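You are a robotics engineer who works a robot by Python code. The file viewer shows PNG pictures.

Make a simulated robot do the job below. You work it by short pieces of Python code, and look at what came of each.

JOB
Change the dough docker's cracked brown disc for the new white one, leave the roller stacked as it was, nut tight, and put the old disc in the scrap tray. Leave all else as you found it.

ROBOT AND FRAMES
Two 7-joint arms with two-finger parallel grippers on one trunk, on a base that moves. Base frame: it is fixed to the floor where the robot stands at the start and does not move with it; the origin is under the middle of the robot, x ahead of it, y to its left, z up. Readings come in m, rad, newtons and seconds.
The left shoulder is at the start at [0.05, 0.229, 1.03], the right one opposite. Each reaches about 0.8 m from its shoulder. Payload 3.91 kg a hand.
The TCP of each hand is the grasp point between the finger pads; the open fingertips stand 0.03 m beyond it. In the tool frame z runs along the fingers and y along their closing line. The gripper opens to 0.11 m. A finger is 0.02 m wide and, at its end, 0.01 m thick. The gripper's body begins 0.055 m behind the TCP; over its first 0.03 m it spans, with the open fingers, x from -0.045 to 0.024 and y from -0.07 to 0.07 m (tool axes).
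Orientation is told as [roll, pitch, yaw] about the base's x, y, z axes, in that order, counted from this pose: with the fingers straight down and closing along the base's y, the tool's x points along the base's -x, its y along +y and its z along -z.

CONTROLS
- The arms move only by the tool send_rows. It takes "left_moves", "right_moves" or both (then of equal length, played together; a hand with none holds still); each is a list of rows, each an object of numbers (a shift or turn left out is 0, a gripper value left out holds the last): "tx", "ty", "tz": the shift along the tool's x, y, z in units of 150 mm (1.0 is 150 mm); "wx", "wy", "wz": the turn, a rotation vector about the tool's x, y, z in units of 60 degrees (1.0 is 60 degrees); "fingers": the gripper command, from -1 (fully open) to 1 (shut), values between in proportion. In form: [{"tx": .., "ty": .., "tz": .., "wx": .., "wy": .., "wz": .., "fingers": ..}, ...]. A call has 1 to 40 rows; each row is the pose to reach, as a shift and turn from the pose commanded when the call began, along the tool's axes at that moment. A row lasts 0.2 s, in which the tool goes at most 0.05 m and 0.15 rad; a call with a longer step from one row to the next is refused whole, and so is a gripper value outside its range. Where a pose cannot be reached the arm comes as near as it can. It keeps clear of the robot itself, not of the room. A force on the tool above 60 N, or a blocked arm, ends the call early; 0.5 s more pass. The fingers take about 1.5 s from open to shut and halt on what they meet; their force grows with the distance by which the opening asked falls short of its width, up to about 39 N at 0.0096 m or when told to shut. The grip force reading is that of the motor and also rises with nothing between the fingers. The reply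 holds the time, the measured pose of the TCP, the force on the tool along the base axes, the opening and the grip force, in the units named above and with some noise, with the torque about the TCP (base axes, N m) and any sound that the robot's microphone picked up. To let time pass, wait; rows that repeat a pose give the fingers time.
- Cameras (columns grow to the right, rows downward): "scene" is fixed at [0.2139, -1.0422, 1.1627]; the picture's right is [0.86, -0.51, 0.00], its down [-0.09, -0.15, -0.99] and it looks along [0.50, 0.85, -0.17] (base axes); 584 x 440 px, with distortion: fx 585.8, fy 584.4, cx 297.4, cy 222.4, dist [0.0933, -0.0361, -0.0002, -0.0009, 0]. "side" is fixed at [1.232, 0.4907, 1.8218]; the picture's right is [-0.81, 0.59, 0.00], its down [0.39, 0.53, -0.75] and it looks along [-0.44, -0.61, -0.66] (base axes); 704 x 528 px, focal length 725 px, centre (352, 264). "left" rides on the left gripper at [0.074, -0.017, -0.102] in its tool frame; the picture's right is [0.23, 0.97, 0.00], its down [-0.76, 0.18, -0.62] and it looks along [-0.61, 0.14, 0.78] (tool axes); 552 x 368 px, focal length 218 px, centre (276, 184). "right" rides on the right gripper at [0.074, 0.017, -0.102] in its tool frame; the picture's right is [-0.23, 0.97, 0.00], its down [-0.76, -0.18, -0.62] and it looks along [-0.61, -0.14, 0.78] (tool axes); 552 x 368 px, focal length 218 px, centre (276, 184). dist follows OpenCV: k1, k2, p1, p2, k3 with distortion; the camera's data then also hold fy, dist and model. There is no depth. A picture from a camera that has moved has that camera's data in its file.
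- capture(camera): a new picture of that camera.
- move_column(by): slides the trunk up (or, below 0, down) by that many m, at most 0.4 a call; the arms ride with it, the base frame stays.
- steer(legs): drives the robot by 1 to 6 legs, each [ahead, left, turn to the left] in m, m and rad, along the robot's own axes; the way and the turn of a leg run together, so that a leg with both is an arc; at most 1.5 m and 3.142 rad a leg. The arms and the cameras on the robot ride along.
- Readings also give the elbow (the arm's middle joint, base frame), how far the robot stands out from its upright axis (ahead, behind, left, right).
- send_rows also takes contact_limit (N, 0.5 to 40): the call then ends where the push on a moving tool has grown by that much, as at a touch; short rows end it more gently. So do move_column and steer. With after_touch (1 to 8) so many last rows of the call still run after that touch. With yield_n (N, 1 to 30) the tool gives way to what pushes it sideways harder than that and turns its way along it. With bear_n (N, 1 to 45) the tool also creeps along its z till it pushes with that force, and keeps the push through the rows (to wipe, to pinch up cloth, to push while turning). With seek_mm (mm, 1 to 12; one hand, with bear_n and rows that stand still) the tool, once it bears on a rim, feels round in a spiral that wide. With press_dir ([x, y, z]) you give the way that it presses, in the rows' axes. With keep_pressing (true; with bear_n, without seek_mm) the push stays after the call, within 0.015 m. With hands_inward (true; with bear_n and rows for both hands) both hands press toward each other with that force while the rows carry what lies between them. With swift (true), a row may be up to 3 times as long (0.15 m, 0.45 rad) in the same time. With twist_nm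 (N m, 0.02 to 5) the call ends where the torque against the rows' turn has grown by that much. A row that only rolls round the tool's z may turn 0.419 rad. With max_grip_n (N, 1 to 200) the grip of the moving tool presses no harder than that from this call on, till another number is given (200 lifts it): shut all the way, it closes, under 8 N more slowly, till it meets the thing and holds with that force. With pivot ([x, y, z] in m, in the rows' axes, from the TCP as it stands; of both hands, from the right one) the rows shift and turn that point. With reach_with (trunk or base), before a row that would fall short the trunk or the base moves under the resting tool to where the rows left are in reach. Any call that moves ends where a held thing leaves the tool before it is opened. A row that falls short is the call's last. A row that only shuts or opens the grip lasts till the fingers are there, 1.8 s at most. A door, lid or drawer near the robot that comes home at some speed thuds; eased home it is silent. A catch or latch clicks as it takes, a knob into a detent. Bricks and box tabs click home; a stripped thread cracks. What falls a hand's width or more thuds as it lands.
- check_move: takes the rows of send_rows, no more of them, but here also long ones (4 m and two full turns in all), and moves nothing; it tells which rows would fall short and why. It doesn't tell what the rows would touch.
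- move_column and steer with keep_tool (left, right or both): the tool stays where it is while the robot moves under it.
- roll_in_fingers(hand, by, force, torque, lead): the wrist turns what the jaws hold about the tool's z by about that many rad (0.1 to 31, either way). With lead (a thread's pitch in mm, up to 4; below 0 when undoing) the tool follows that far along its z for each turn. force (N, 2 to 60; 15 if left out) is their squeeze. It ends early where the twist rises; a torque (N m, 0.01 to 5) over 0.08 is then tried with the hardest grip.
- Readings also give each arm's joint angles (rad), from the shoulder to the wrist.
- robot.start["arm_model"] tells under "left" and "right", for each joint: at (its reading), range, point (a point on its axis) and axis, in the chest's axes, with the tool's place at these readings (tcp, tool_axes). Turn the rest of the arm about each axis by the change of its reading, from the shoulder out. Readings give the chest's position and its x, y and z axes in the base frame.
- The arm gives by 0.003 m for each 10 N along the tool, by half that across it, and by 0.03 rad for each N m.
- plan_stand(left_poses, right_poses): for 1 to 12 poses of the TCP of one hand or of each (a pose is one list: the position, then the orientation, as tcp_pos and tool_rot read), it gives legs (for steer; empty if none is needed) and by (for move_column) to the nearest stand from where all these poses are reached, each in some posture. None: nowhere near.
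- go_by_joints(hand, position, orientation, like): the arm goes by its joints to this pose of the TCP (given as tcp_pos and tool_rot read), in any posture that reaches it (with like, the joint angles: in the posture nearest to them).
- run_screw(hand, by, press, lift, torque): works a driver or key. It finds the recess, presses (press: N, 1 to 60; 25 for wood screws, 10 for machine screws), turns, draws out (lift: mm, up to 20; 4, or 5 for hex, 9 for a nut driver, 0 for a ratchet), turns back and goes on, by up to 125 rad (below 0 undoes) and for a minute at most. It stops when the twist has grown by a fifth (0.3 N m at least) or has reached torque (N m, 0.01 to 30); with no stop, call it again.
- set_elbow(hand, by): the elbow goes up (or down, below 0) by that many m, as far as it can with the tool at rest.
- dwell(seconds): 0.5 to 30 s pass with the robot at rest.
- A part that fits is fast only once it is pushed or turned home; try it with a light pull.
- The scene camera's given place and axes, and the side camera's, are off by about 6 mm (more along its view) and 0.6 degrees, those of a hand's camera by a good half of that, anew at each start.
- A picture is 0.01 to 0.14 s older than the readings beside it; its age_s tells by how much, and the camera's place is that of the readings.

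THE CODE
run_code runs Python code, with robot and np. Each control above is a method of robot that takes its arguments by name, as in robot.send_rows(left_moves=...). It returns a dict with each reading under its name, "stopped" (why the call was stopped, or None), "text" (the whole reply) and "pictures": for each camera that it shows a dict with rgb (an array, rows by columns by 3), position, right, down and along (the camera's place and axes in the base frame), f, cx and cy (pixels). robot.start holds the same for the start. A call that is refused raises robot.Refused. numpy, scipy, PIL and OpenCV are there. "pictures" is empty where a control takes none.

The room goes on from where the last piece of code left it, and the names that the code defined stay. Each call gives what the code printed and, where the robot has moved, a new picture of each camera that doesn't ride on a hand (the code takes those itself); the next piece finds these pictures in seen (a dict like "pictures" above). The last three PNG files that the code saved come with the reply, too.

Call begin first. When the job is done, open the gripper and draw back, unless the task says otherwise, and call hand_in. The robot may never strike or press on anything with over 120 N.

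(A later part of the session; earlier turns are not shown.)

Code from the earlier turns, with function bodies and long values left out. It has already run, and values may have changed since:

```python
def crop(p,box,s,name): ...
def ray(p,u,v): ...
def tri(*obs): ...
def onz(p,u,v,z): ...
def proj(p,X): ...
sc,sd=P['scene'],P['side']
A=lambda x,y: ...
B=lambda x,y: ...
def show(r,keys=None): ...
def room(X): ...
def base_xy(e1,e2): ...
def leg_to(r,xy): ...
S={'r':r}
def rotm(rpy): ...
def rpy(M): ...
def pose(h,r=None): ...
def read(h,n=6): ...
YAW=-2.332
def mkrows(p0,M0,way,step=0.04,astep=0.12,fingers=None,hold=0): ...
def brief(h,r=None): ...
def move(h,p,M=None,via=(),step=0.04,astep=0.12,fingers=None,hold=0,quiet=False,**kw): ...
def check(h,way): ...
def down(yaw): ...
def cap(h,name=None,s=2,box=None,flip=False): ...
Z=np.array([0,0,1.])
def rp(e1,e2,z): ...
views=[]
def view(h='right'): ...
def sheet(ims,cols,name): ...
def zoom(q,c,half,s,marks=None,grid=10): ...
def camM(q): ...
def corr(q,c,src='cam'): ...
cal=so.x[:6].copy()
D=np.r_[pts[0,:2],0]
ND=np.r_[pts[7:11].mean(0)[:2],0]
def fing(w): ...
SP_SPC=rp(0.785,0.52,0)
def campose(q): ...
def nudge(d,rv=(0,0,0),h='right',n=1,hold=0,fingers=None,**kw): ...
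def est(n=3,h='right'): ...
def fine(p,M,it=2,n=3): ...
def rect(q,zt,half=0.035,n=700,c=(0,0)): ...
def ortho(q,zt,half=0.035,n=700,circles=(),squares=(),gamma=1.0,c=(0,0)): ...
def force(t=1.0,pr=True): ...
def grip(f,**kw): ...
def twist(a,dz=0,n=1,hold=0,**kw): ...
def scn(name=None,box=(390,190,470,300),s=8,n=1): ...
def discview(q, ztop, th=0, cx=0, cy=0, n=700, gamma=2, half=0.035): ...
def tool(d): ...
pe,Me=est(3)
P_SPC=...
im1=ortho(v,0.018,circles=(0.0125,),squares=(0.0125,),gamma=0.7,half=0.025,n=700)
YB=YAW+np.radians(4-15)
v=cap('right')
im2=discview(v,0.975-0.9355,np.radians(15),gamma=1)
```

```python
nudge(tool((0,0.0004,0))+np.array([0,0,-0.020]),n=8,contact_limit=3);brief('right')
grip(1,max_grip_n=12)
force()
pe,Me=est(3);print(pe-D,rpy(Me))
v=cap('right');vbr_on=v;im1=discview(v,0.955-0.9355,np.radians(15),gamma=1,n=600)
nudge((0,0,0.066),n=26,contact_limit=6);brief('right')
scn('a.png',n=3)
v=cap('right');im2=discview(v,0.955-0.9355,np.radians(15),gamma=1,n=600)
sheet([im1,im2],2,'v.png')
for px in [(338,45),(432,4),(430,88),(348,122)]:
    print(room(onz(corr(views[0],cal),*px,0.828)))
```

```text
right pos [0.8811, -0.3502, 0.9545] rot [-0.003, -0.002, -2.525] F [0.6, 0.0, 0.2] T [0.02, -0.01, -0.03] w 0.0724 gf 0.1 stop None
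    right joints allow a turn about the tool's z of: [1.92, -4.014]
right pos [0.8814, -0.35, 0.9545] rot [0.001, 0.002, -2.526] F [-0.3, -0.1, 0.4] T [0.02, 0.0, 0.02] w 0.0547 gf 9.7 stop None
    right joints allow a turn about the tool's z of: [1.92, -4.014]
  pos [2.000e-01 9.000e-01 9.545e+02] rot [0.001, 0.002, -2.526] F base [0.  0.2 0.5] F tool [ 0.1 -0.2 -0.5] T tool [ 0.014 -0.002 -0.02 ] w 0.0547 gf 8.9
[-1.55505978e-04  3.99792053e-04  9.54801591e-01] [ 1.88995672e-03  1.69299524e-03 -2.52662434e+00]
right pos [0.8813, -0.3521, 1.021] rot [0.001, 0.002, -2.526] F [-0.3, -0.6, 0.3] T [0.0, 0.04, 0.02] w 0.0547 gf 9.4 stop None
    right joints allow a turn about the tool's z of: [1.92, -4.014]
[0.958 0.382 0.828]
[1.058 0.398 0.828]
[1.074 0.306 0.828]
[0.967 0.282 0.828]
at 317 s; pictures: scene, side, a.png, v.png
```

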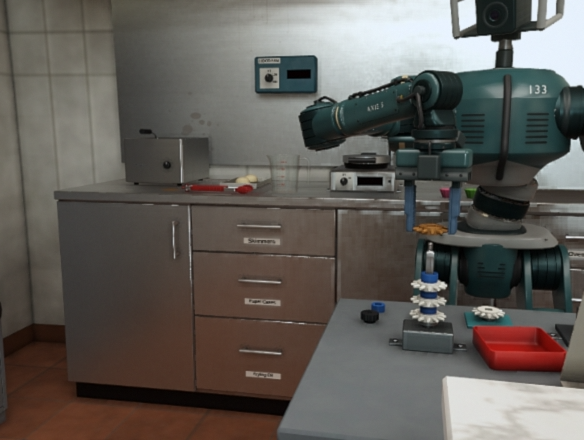

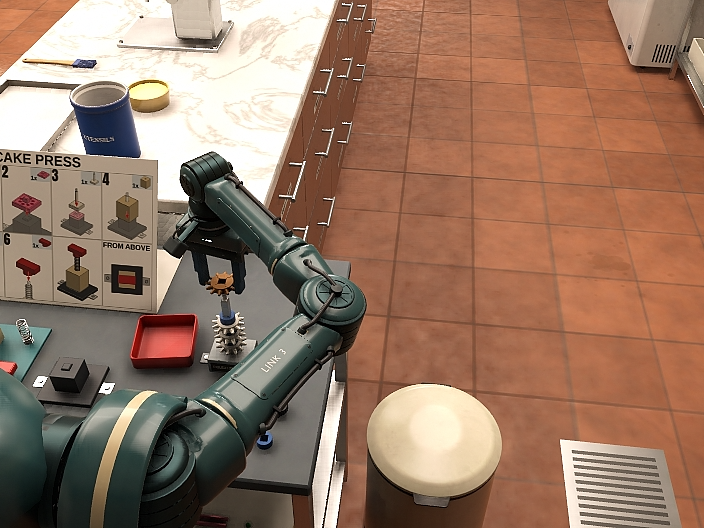

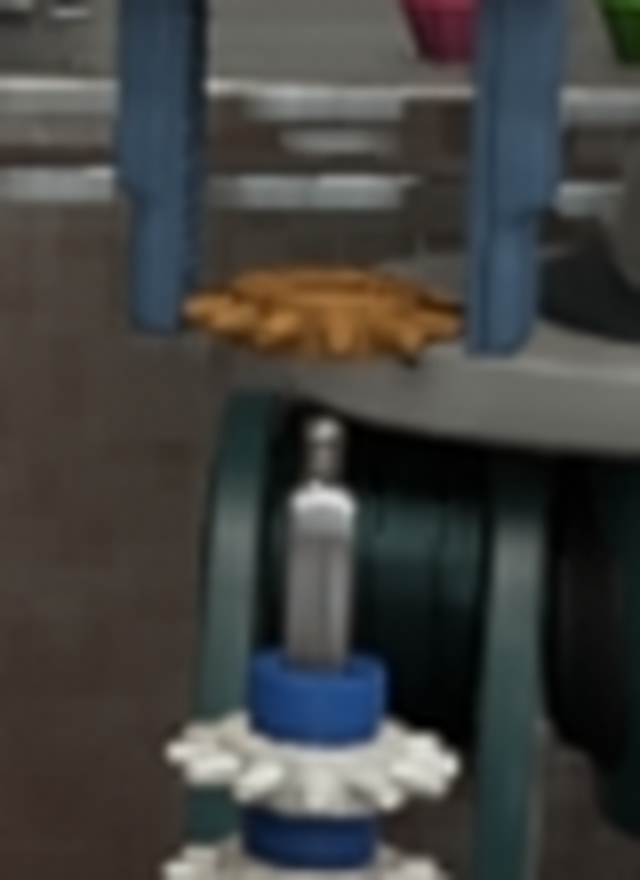

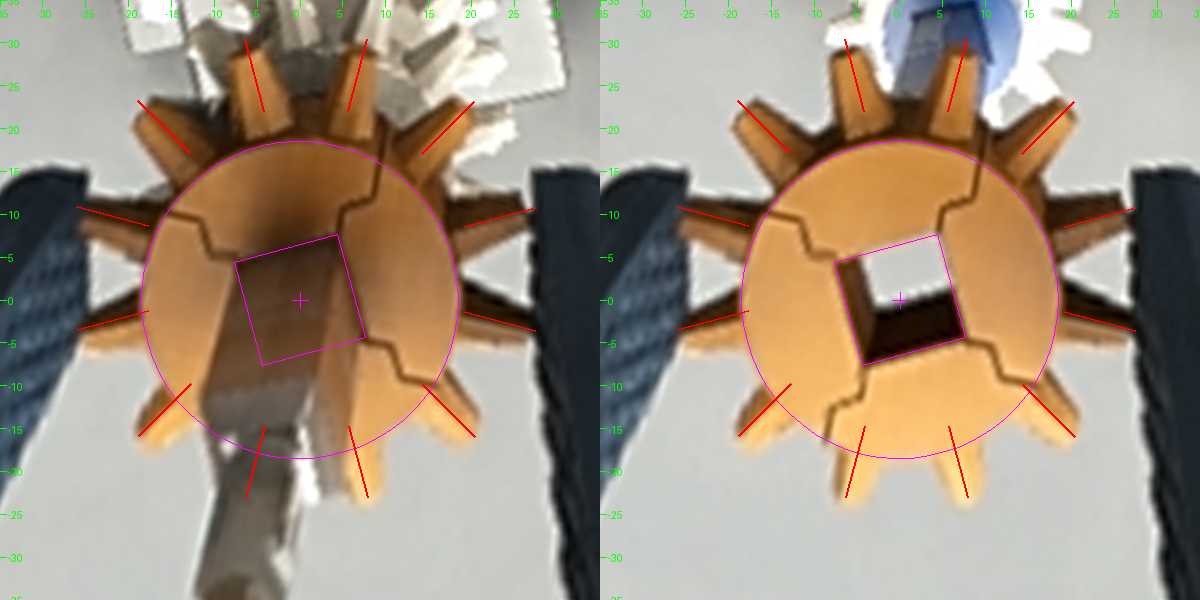

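```python
print('card bottom',room(onz(sd,157,313,0.793)),room(onz(sd,0,299,0.793)), room(onz(corr(views[0],cal),405,117,0.8)))
o,d=ray(sd,158,160)
for z in (0.95,1.0,1.05): print(room(onz(sd,158,160,z)))
TRp=rp(1.014,0.343,0);YT=YAW+np.radians(10)
r=move('right',TRp+0.93*Z,down(YT),via=[(D+1.04*Z,down(YB)),(TRp+1.04*Z,down(YT))],step=0.03)
print(room(r['right_elbow']))
v=view()
ortho(v,0.93-0.829,half=0.09,n=900,squares=(0.11,)).save('v.png');cap('right','right.png');
```

```text
card bottom [1.07  0.245 0.793] [1.4   0.248 0.793] [1.061 0.257 0.8  ]
[ 1.142 -0.058  0.95 ]
[1.109 0.014 1.   ]
[1.075 0.087 1.05 ]
right pos [0.9711, -0.4506, 0.9314] rot [0.003, 0.002, -2.158] F [0.8, 0.2, -0.9] T [0.03, 0.01, -0.01] w 0.0547 gf 9.3 stop None
    right joints allow a turn about the tool's z of: [2.269, -3.665]
[0.781 0.536 1.12 ]
at 319 s; pictures: scene, side, v.png, right.png
```

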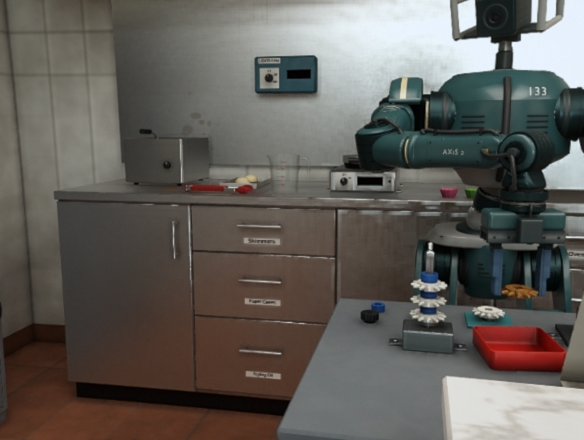

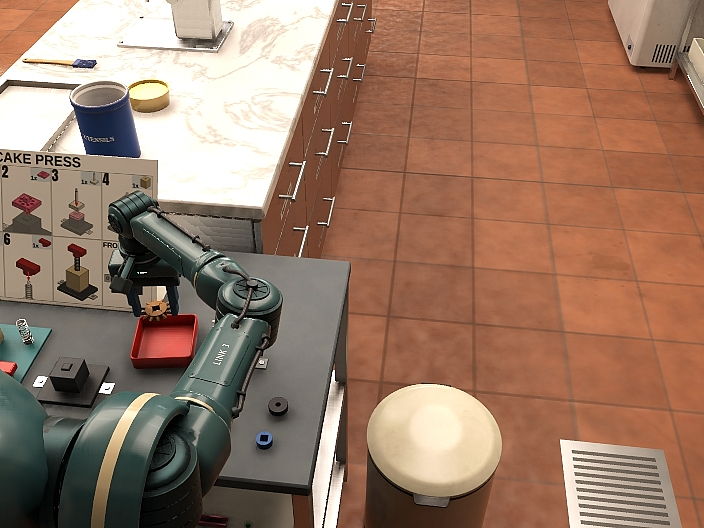

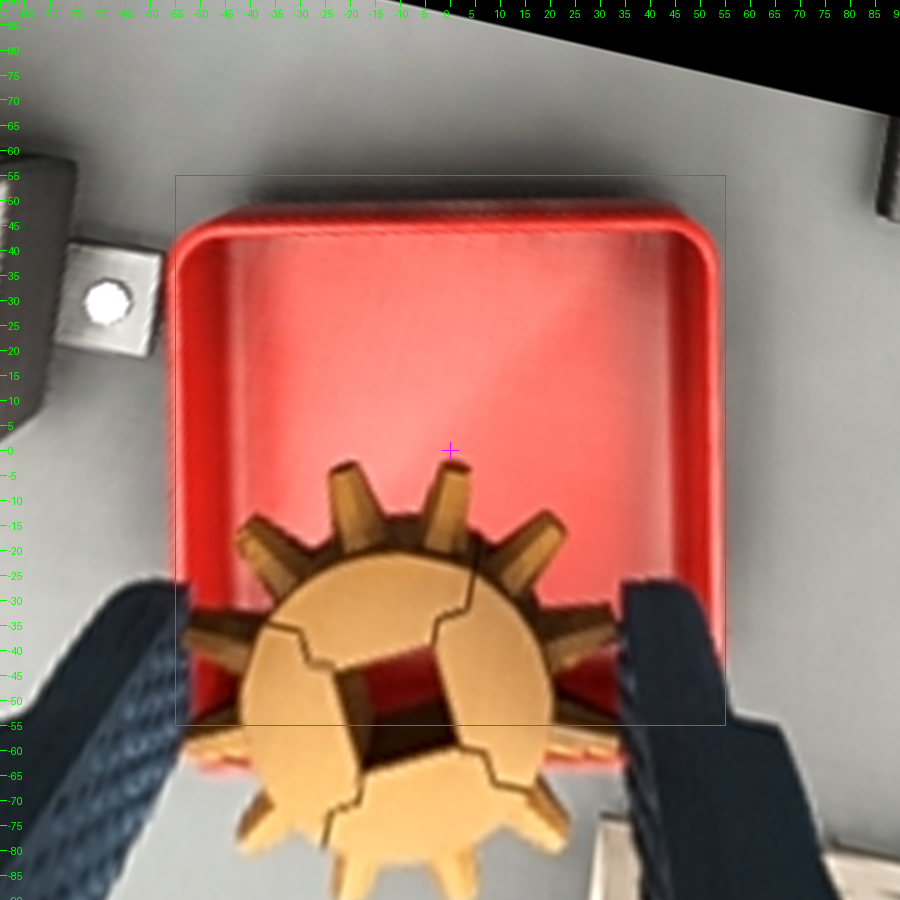

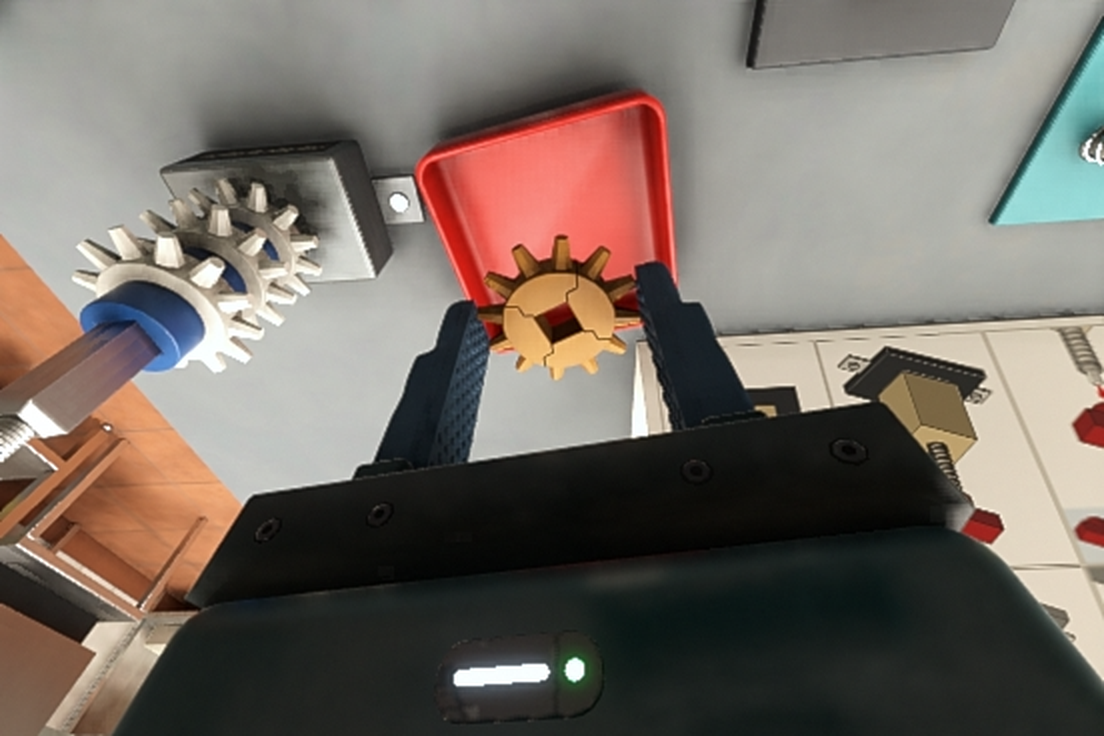

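```python
nudge(tool((-0.005,-0.001,0))+np.array([0,0,-0.08]),n=16,contact_limit=4);brief('right')
if S['r']['stopped'] is None:
    nudge((0,0,-0.024),n=16,contact_limit=3);brief('right')
p=pose('right')[0]
if p[2]<0.838:
    grip(fing(0.064))
    nudge((0,0,0.05),n=12,contact_limit=4);brief('right')
    cap('right','right.png')
```

```text
right pos [0.967, -0.4552, 0.8512] rot [0.001, 0.002, -2.158] F [0.9, 0.0, 0.2] T [-0.02, 0.02, 0.01] w 0.0547 gf 9.4 stop None
    right joints allow a turn about the tool's z of: [2.269, -3.665]
right pos [0.9662, -0.4535, 0.8342] rot [0.001, 0.001, -2.158] F [1.0, -0.6, -0.1] T [-0.01, -0.02, -0.01] w 0.0547 gf 9.3 stop stopped in row 13 (right hand): the force on the tool changed by as much as was asked; the commanded pose now lies on the row's line, as far along as the tool got
    right joints allow a turn about the tool's z of: [2.443, -3.665] | stopped in row 13 (right hand): the force on the tool changed by as much as was asked; the commanded pose now lies on the row's line, as far along as the tool got
right pos [0.9661, -0.4535, 0.8341] rot [0.001, 0.002, -2.158] F [0.2, -0.3, -0.3] T [-0.01, 0.04, -0.02] w 0.0634 gf 0.0 stop None
    right joints allow a turn about the tool's z of: [2.443, -3.665]
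right pos [0.9685, -0.4545, 0.8856] rot [0.001, 0.001, -2.158] F [0.2, -0.2, -0.8] T [-0.01, 0.04, 0.01] w 0.0634 gf 0.0 stop None
    right joints allow a turn about the tool's z of: [2.269, -3.665]
at 330 s; pictures: scene, side, right.png
```

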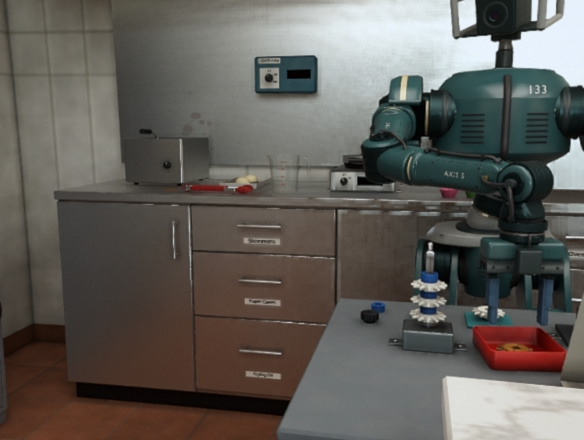

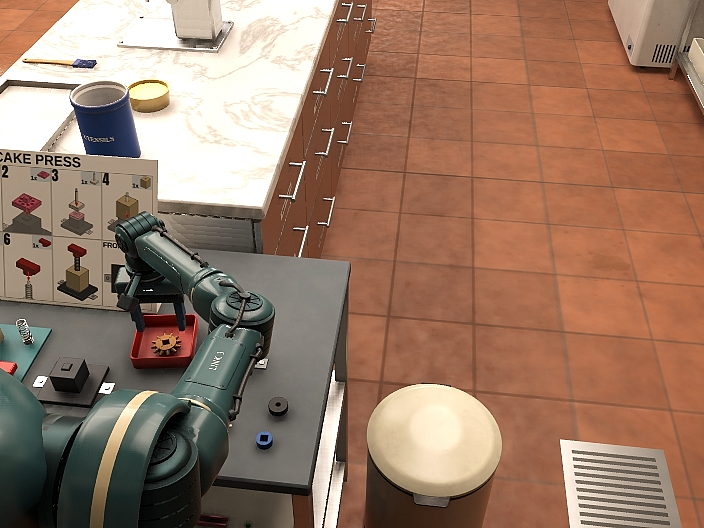

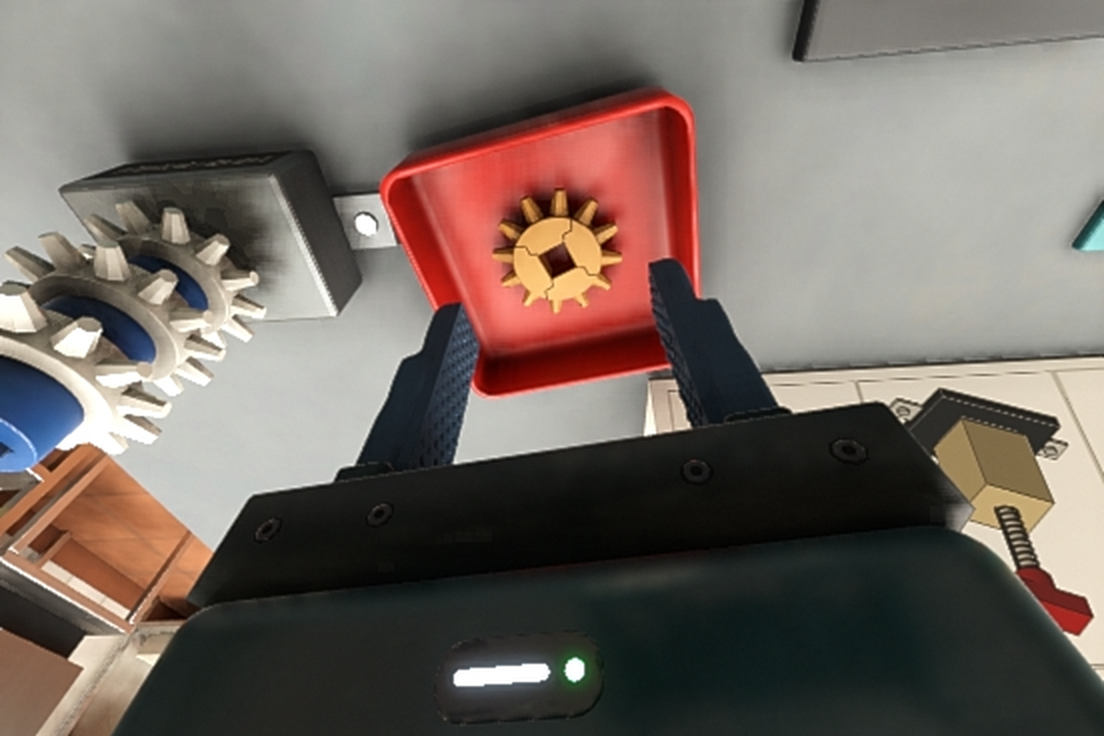

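```python
YN=YAW+np.radians(0-15)
p,M=pose('right')
r=move('right',ND+0.88*Z,down(YN),via=[(np.r_[p[:2],0.95],M),(ND+0.95*Z,down(YN))],step=0.03,fingers=fing(0.072))
fine(ND+0.865*Z,down(YN),it=3)
v=cap('right');discview(v,0.865-0.8235,np.radians(15),n=900).save('v.png')
```

```text
right pos [1.0551, -0.3227, 0.879] rot [-0.002, -0.002, -2.589] F [-0.1, 0.1, -0.5] T [-0.01, -0.02, -0.01] w 0.0726 gf 0.1 stop None
    right joints allow a turn about the tool's z of: [1.571, -4.712]
 err mm [-1.81  0.63 13.74] mrad [-0.9  1.2  5.2]
 err mm [0.12 0.56 0.22] mrad [-1.2  1.3 -2.6]
 err mm [ 0.22 -0.47  0.38] mrad [-1.9  3.  -3. ]
at 337 s; pictures: scene, side, v.png
```

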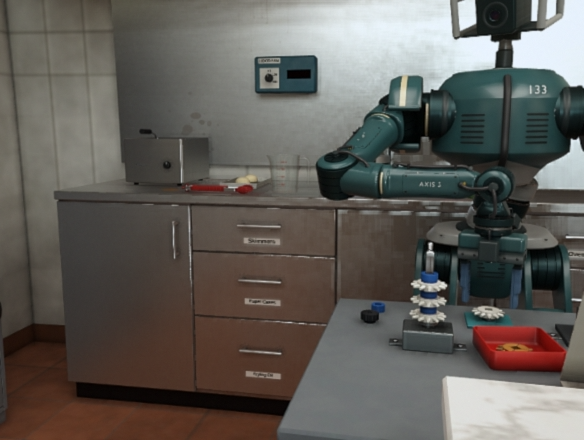

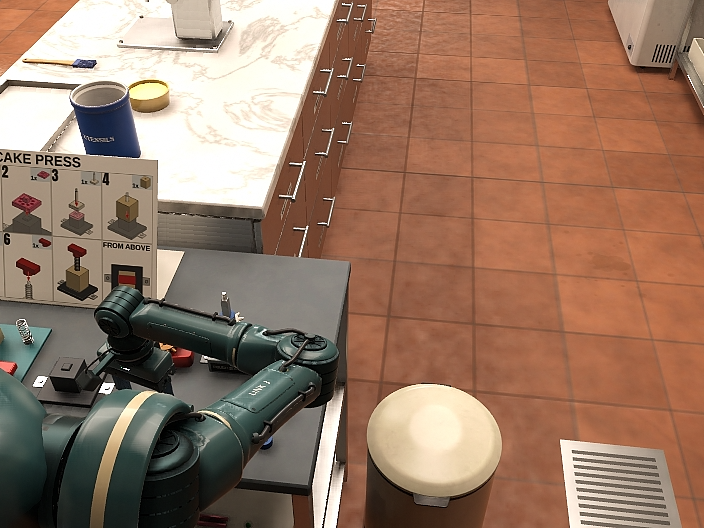

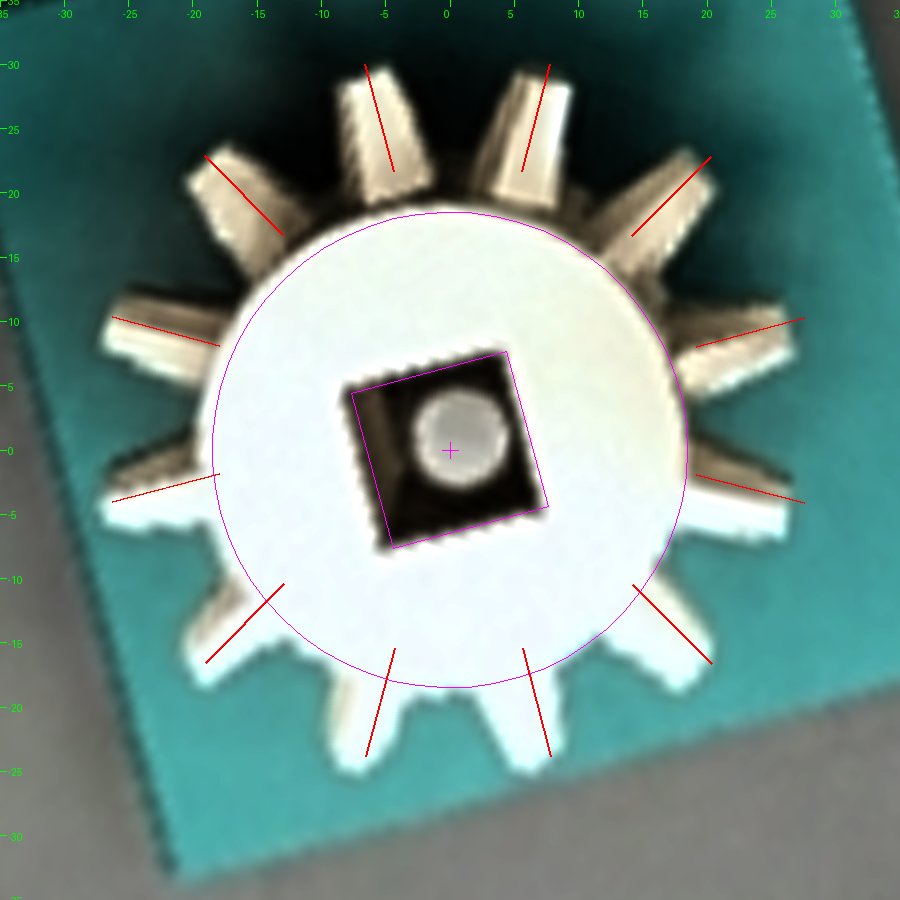

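```python
nudge(tool((0,-0.0005,0))+np.array([0,0,-0.0225]),n=9,contact_limit=3);brief('right')
grip(1,max_grip_n=18)
force()
pe,Me=est(3);print(pe-ND,rpy(Me))
v=cap('right');im1=discview(v,0.0195,np.radians(15),n=700)
nudge((0,0,0.03),n=12,contact_limit=6);brief('right')
vnew=cap('right');im2=discview(vnew,0.0195,np.radians(15),n=700)
sheet([im1,im2],2,'v.png')
```

```text
right pos [1.0566, -0.3225, 0.8426] rot [-0.003, 0.006, -2.589] F [-0.8, 0.8, 1.0] T [-0.03, 0.05, 0.01] w 0.0726 gf 0.1 stop None
    right joints allow a turn about the tool's z of: [1.745, -4.712]
right pos [1.0566, -0.3225, 0.8426] rot [-0.003, 0.006, -2.589] F [0.3, -0.4, 0.3] T [0.03, -0.03, -0.02] w 0.0545 gf 15.0 stop None
    right joints allow a turn about the tool's z of: [1.745, -4.712]
  pos [175.5  28.4 842.6] rot [-0.003, 0.006, -2.589] F base [ 0.3 -0.1 -0.2] F tool [0.2 0.2 0.2] T tool [-0.023 -0.038 -0.03 ] w 0.054 gf 18.8
[ 1.99623044e-04 -6.96458164e-04  8.42146808e-01] [-0.00310563  0.00526889 -2.58881868]
right pos [1.0552, -0.3221, 0.8711] rot [-0.003, 0.006, -2.589] F [0.0, 0.3, -0.1] T [0.01, 0.05, 0.01] w 0.054 gf 19.0 stop None
    right joints allow a turn about the tool's z of: [1.571, -4.712]
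at 345 s; pictures: scene, side, v.png
```

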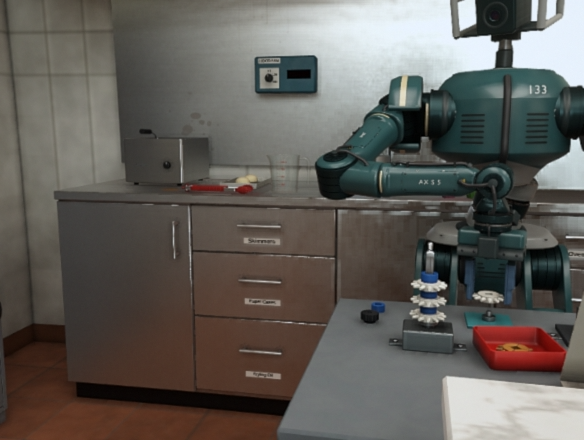

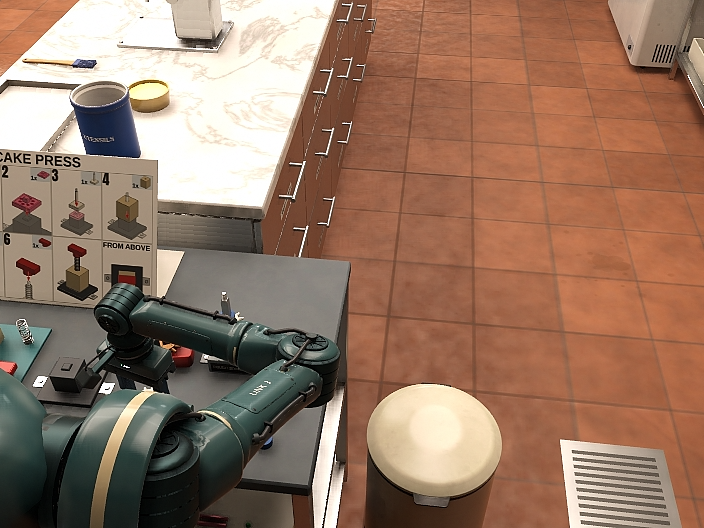

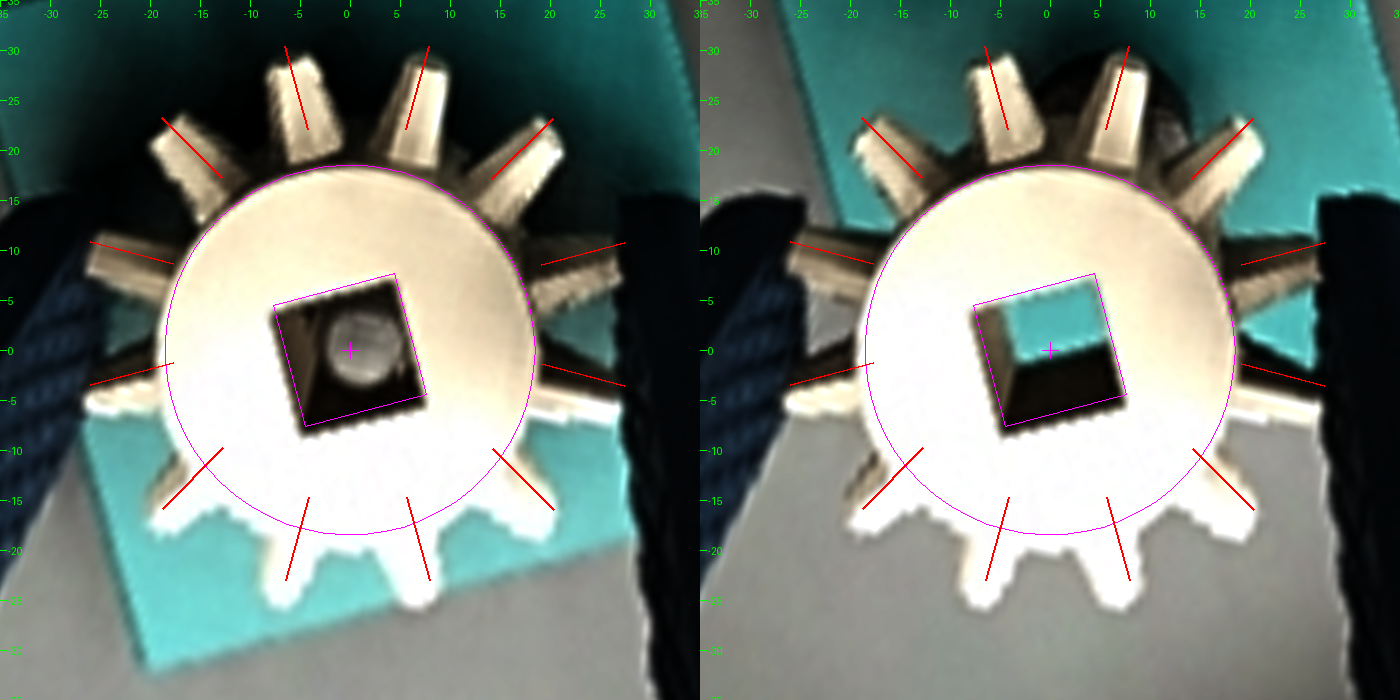

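```python
YI=YAW+np.radians(1.2-15)
r=move('right',D+1.02*Z,down(YI),via=[(ND+1.04*Z,down(YI)),(D+1.04*Z,down(YI))],step=0.03)
fine(D+1.011*Z,down(YI),it=3)
nudge((0,0,-0.018),n=12,contact_limit=3);brief('right')
pe,Me=est(3);print(pe-D,rpy(Me))
v=cap('right');ortho(v,0.018,circles=(0.004,),half=0.02,gamma=1.3).save('v.png')
scn('a.png',n=3);
```

```text
right pos [0.8814, -0.3496, 1.0201] rot [0.003, 0.0, -2.579] F [-0.3, 1.4, -0.6] T [-0.01, -0.02, 0.02] w 0.054 gf 19.1 stop None
    right joints allow a turn about the tool's z of: [1.92, -4.014]
 err mm [0.04 1.75 9.29] mrad [-2.4 -2.  -6.6]
 err mm [ 0.52 -0.35  0.2 ] mrad [-3.  -1.8  2.9]
 err mm [-0.37 -0.43 -0.18] mrad [0.7 6.1 3.6]
right pos [0.8817, -0.3504, 0.9942] rot [0.0, 0.007, -2.569] F [-0.2, -0.2, -0.6] T [0.0, 0.01, -0.01] w 0.054 gf 19.5 stop None
    right joints allow a turn about the tool's z of: [1.92, -4.014]
[5.22760126e-04 6.20986151e-04 9.94057148e-01] [ 8.19357674e-04  7.58705171e-03 -2.56943141e+00]
at 356 s; pictures: scene, side, v.png, a.png
```

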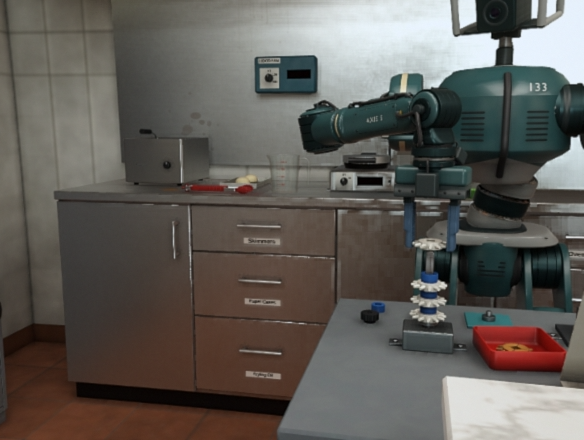

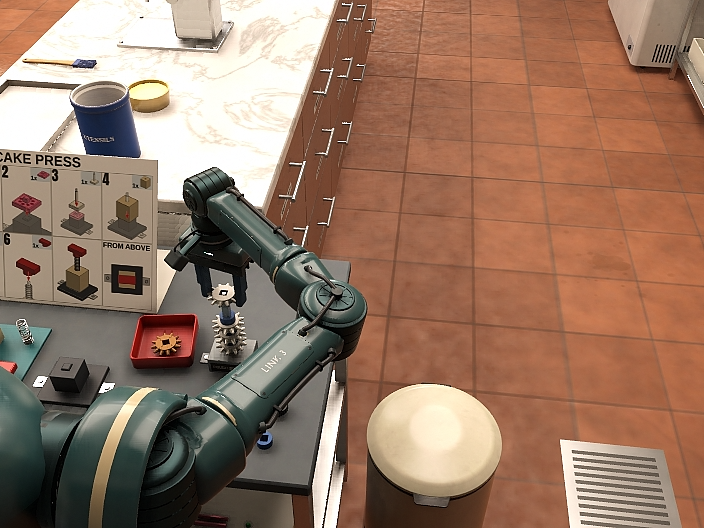

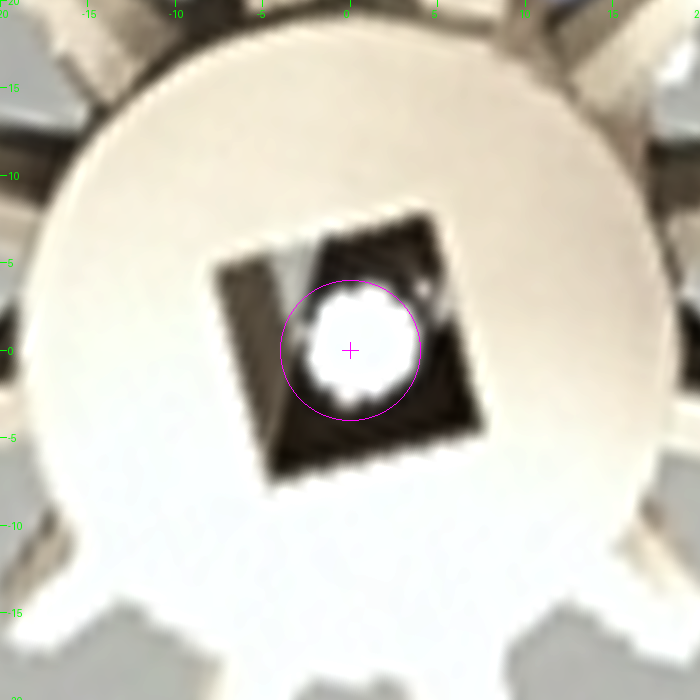

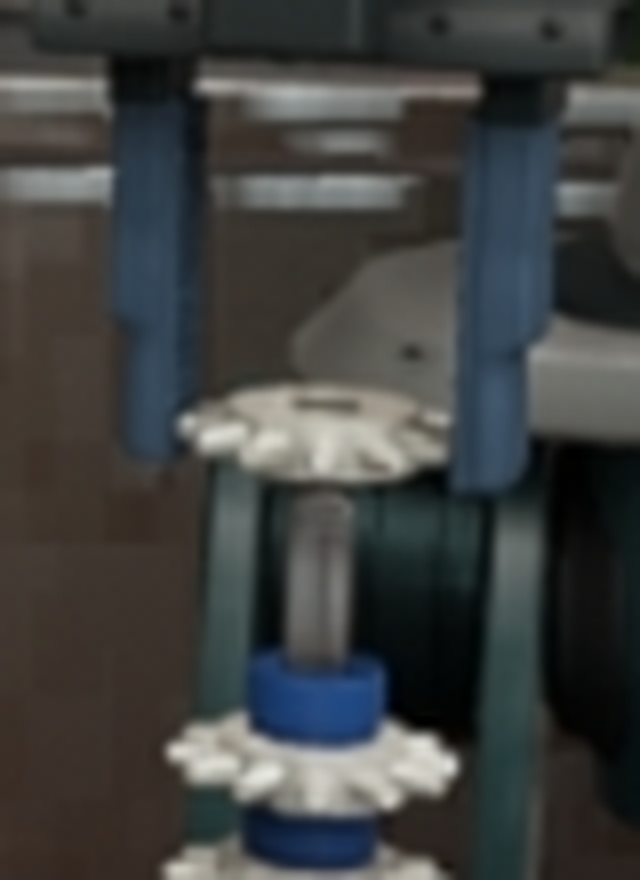

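```python
nudge((0,0,-0.004),n=4,contact_limit=3);brief('right')
pe,Me=est(3);print(pe-D,rpy(Me))
v=cap('right');ortho(v,0.018,circles=(0.004,),half=0.02,gamma=1.3).save('v.png')
scn('a.png',n=3,box=(410,225,450,275),s=16);
```

```text
right pos [0.8804, -0.3512, 0.9891] rot [0.0, 0.007, -2.569] F [0.1, -0.4, -1.1] T [0.0, 0.03, 0.01] w 0.054 gf 19.2 stop None
    right joints allow a turn about the tool's z of: [1.92, -4.014]
[-1.75989841e-04  3.32938518e-04  9.88822859e-01] [ 1.73450765e-04  7.25707005e-03 -2.56954669e+00]
at 358 s; pictures: scene, side, v.png, a.png
```

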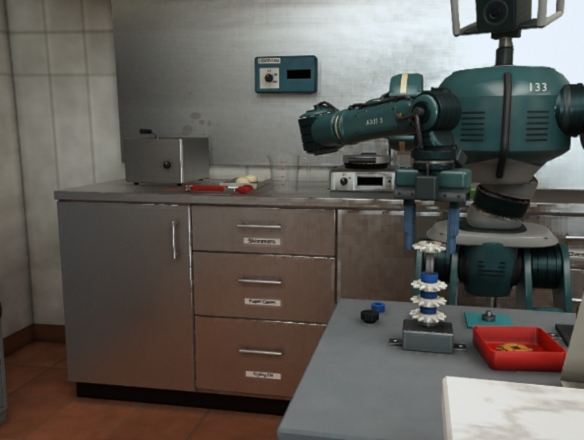

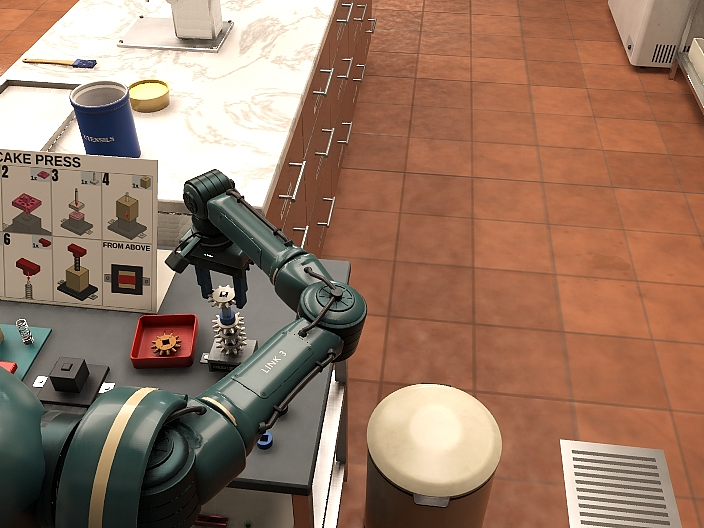

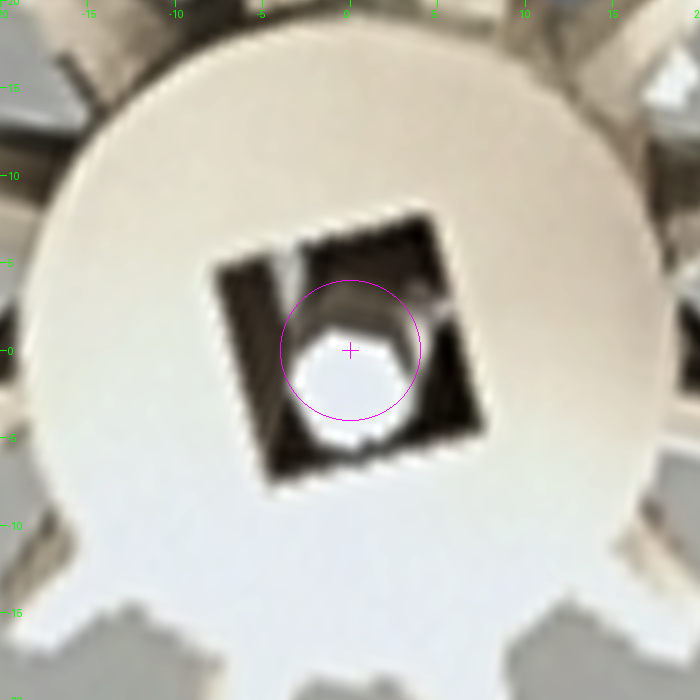

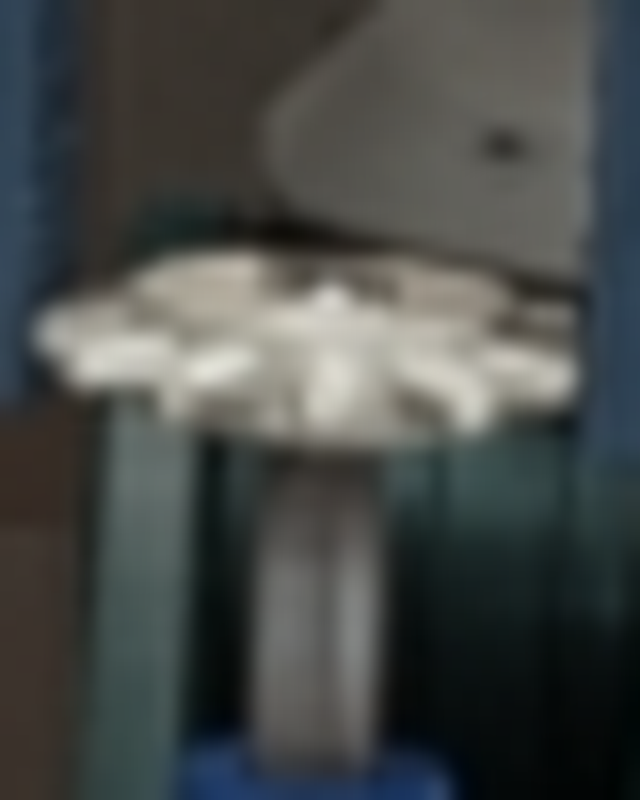

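```python
nudge(tool((-0.0004,0.0002,0))+np.array([0,0,-0.010]),n=10,contact_limit=4);brief('right')
force()
v=cap('right');ortho(v,0.018,circles=(0.004,),half=0.02,gamma=1.3).save('v.png')
scn('a.png',n=3);
```

```text
right pos [0.881, -0.3521, 0.9787] rot [0.0, 0.007, -2.569] F [-0.2, -0.8, 0.4] T [0.0, -0.01, 0.01] w 0.054 gf 18.7 stop None
    right joints allow a turn about the tool's z of: [1.92, -4.014]
  pos [ -0.   -1.2 978.9] rot [0.0, 0.007, -2.569] F base [ 0.6  0.3 -0.5] F tool [0.7 0.1 0.5] T tool [-0.028  0.006 -0.01 ] w 0.054 gf 19.6
at 362 s; pictures: scene, side, v.png, a.png
```

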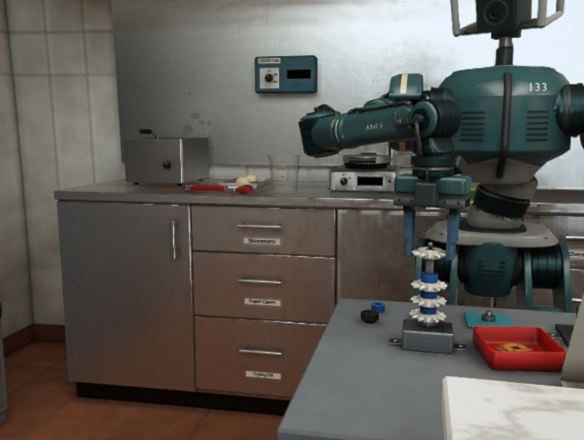

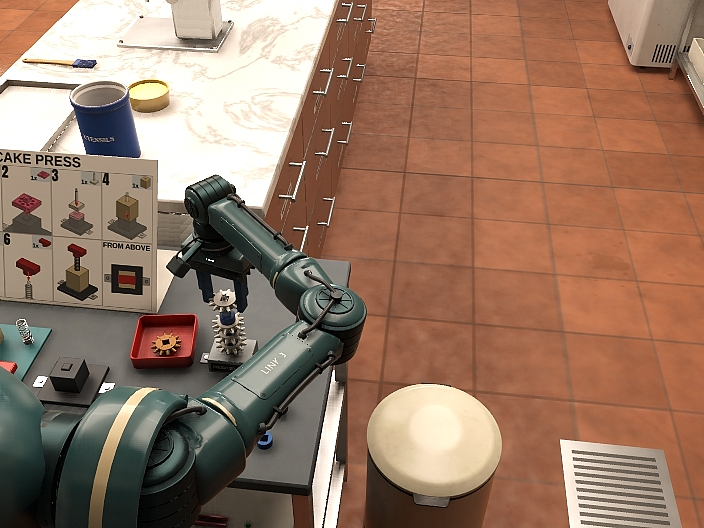

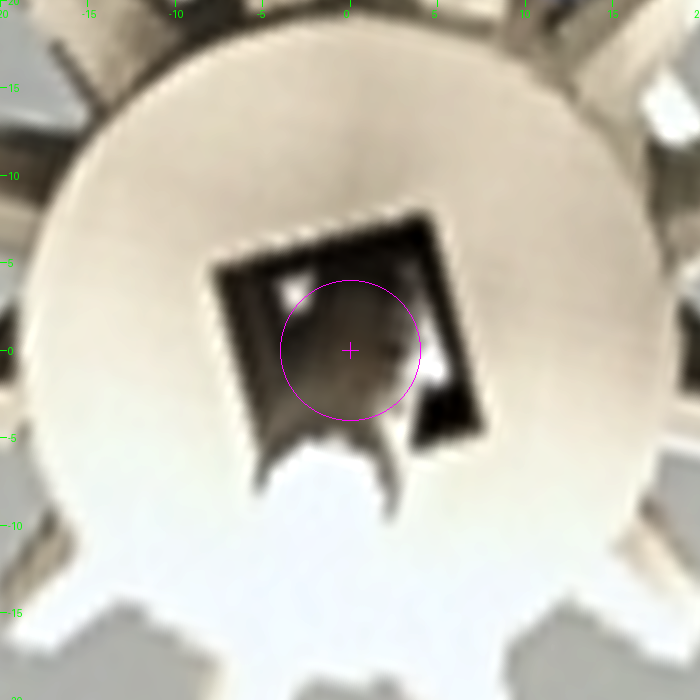

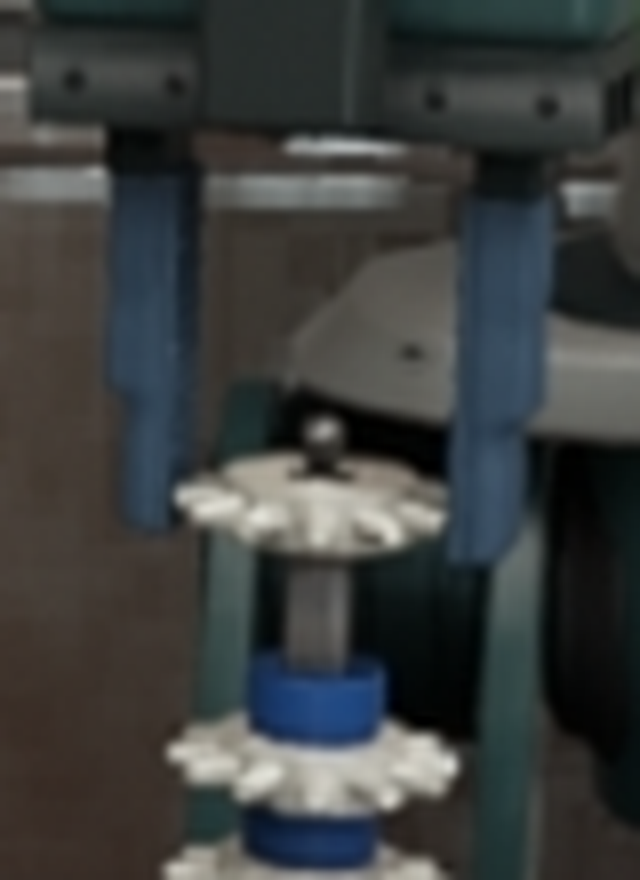

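```python
nudge((0,0,-0.032),n=22,contact_limit=4);brief('right')
force()
pe,Me=est(1);print(pe-D)
scn('a.png',n=3);
```

```text
right pos [0.8801, -0.3519, 0.9515] rot [0.0, 0.007, -2.569] F [0.3, 0.0, 0.2] T [0.06, 0.02, -0.02] w 0.054 gf 19.3 stop stopped in row 22 (right hand): the force on the tool changed by as much as was asked; the commanded pose now lies on the row's line, as far along as the tool got
    right joints allow a turn about the tool's z of: [1.92, -4.014] | stopped in row 22 (right hand): the force on the tool changed by as much as was asked; the commanded pose now lies on the row's line, as far along as the tool got
  pos [-1.000e+00 -9.000e-01  9.516e+02] rot [0.0, 0.005, -2.568] F base [-2.6 -2.4  0.8] F tool [-3.5  0.6 -0.8] T tool [-0.036 -0.036 -0.03 ] w 0.054 gf 19.1
[-8.71729009e-04 -7.42340086e-04  9.51572227e-01]
at 367 s; pictures: scene, side, a.png
```

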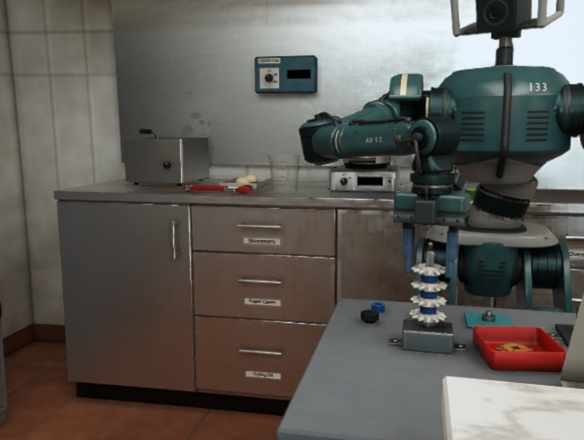

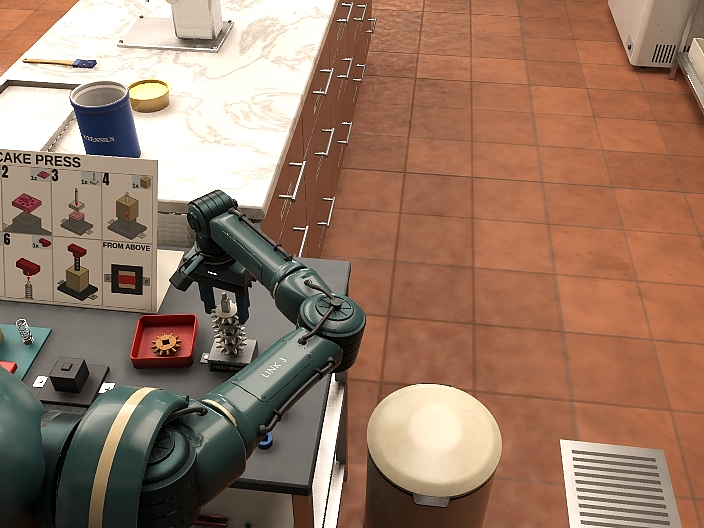

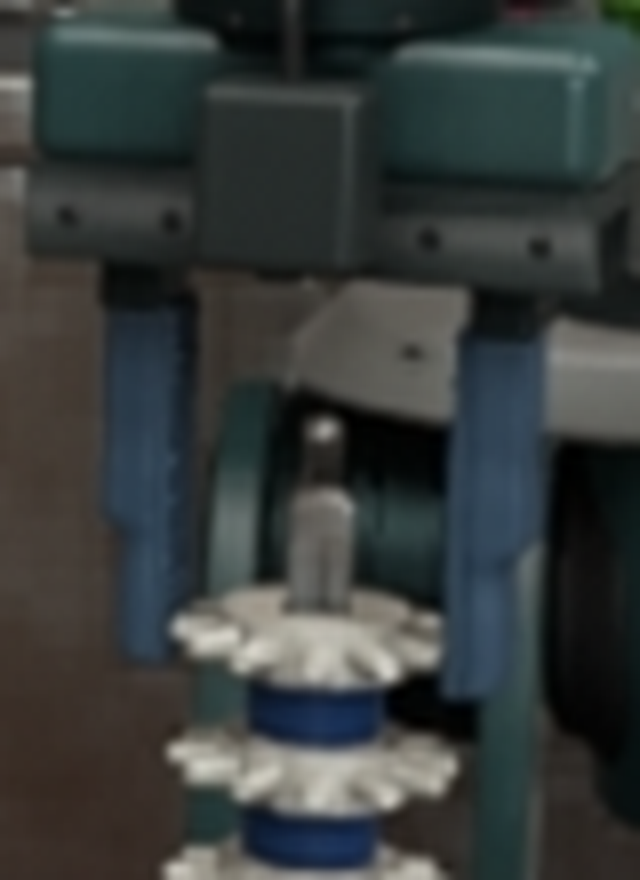

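```python
grip(fing(0.07))
nudge((0,0,0.04),n=8,contact_limit=4);brief('right')
v=cap('right');im1=discview(v,0.9915-0.9355,np.radians(15),n=700)
p,M=pose('right')
Pxy=np.r_[P_SPC[:2],0]
r=move('right',Pxy+0.87*Z,down(YAW),via=[(D+1.03*Z,M),(Pxy+1.03*Z,down(YAW))],step=0.03)
grip(fing(0.042))
fine(Pxy+0.852*Z,down(YAW),it=3)
v=cap('right');im2=ortho(v,0.852-0.814,circles=(0.013,),squares=(0.0125,),gamma=0.7,half=0.025,n=700)
sheet([im1,im2],2,'v.png')
```

```text
right pos [0.8819, -0.3509, 0.952] rot [0.003, 0.006, -2.578] F [0.7, 0.4, -0.2] T [-0.04, -0.02, 0.03] w 0.0702 gf 0.0 stop None
    right joints allow a turn about the tool's z of: [1.92, -4.014]
right pos [0.8821, -0.3504, 0.9924] rot [0.002, 0.004, -2.578] F [0.4, -0.4, -0.2] T [-0.02, -0.02, -0.01] w 0.0702 gf 0.0 stop None
    right joints allow a turn about the tool's z of: [1.92, -4.014]
right pos [0.9265, -0.1652, 0.8687] rot [-0.001, 0.003, -2.328] F [-0.3, 1.1, -0.5] T [-0.04, 0.0, 0.03] w 0.0702 gf 0.1 stop None
    right joints allow a turn about the tool's z of: [1.92, -4.014]
right pos [0.9268, -0.1655, 0.8686] rot [-0.001, 0.003, -2.328] F [-0.2, -0.3, -0.3] T [0.01, 0.0, -0.04] w 0.0419 gf 0.0 stop None
    right joints allow a turn about the tool's z of: [1.92, -4.014]
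 err mm [-1.79 -0.71 17.18] mrad [ 3.6 -0.7  3.9]
 err mm [0.9  0.08 0.33] mrad [-3.6  1.7  2.7]
 err mm [-1.16  0.39  0.15] mrad [ 3.5 -1.8 -7.6]
at 379 s; pictures: scene, side, v.png
```

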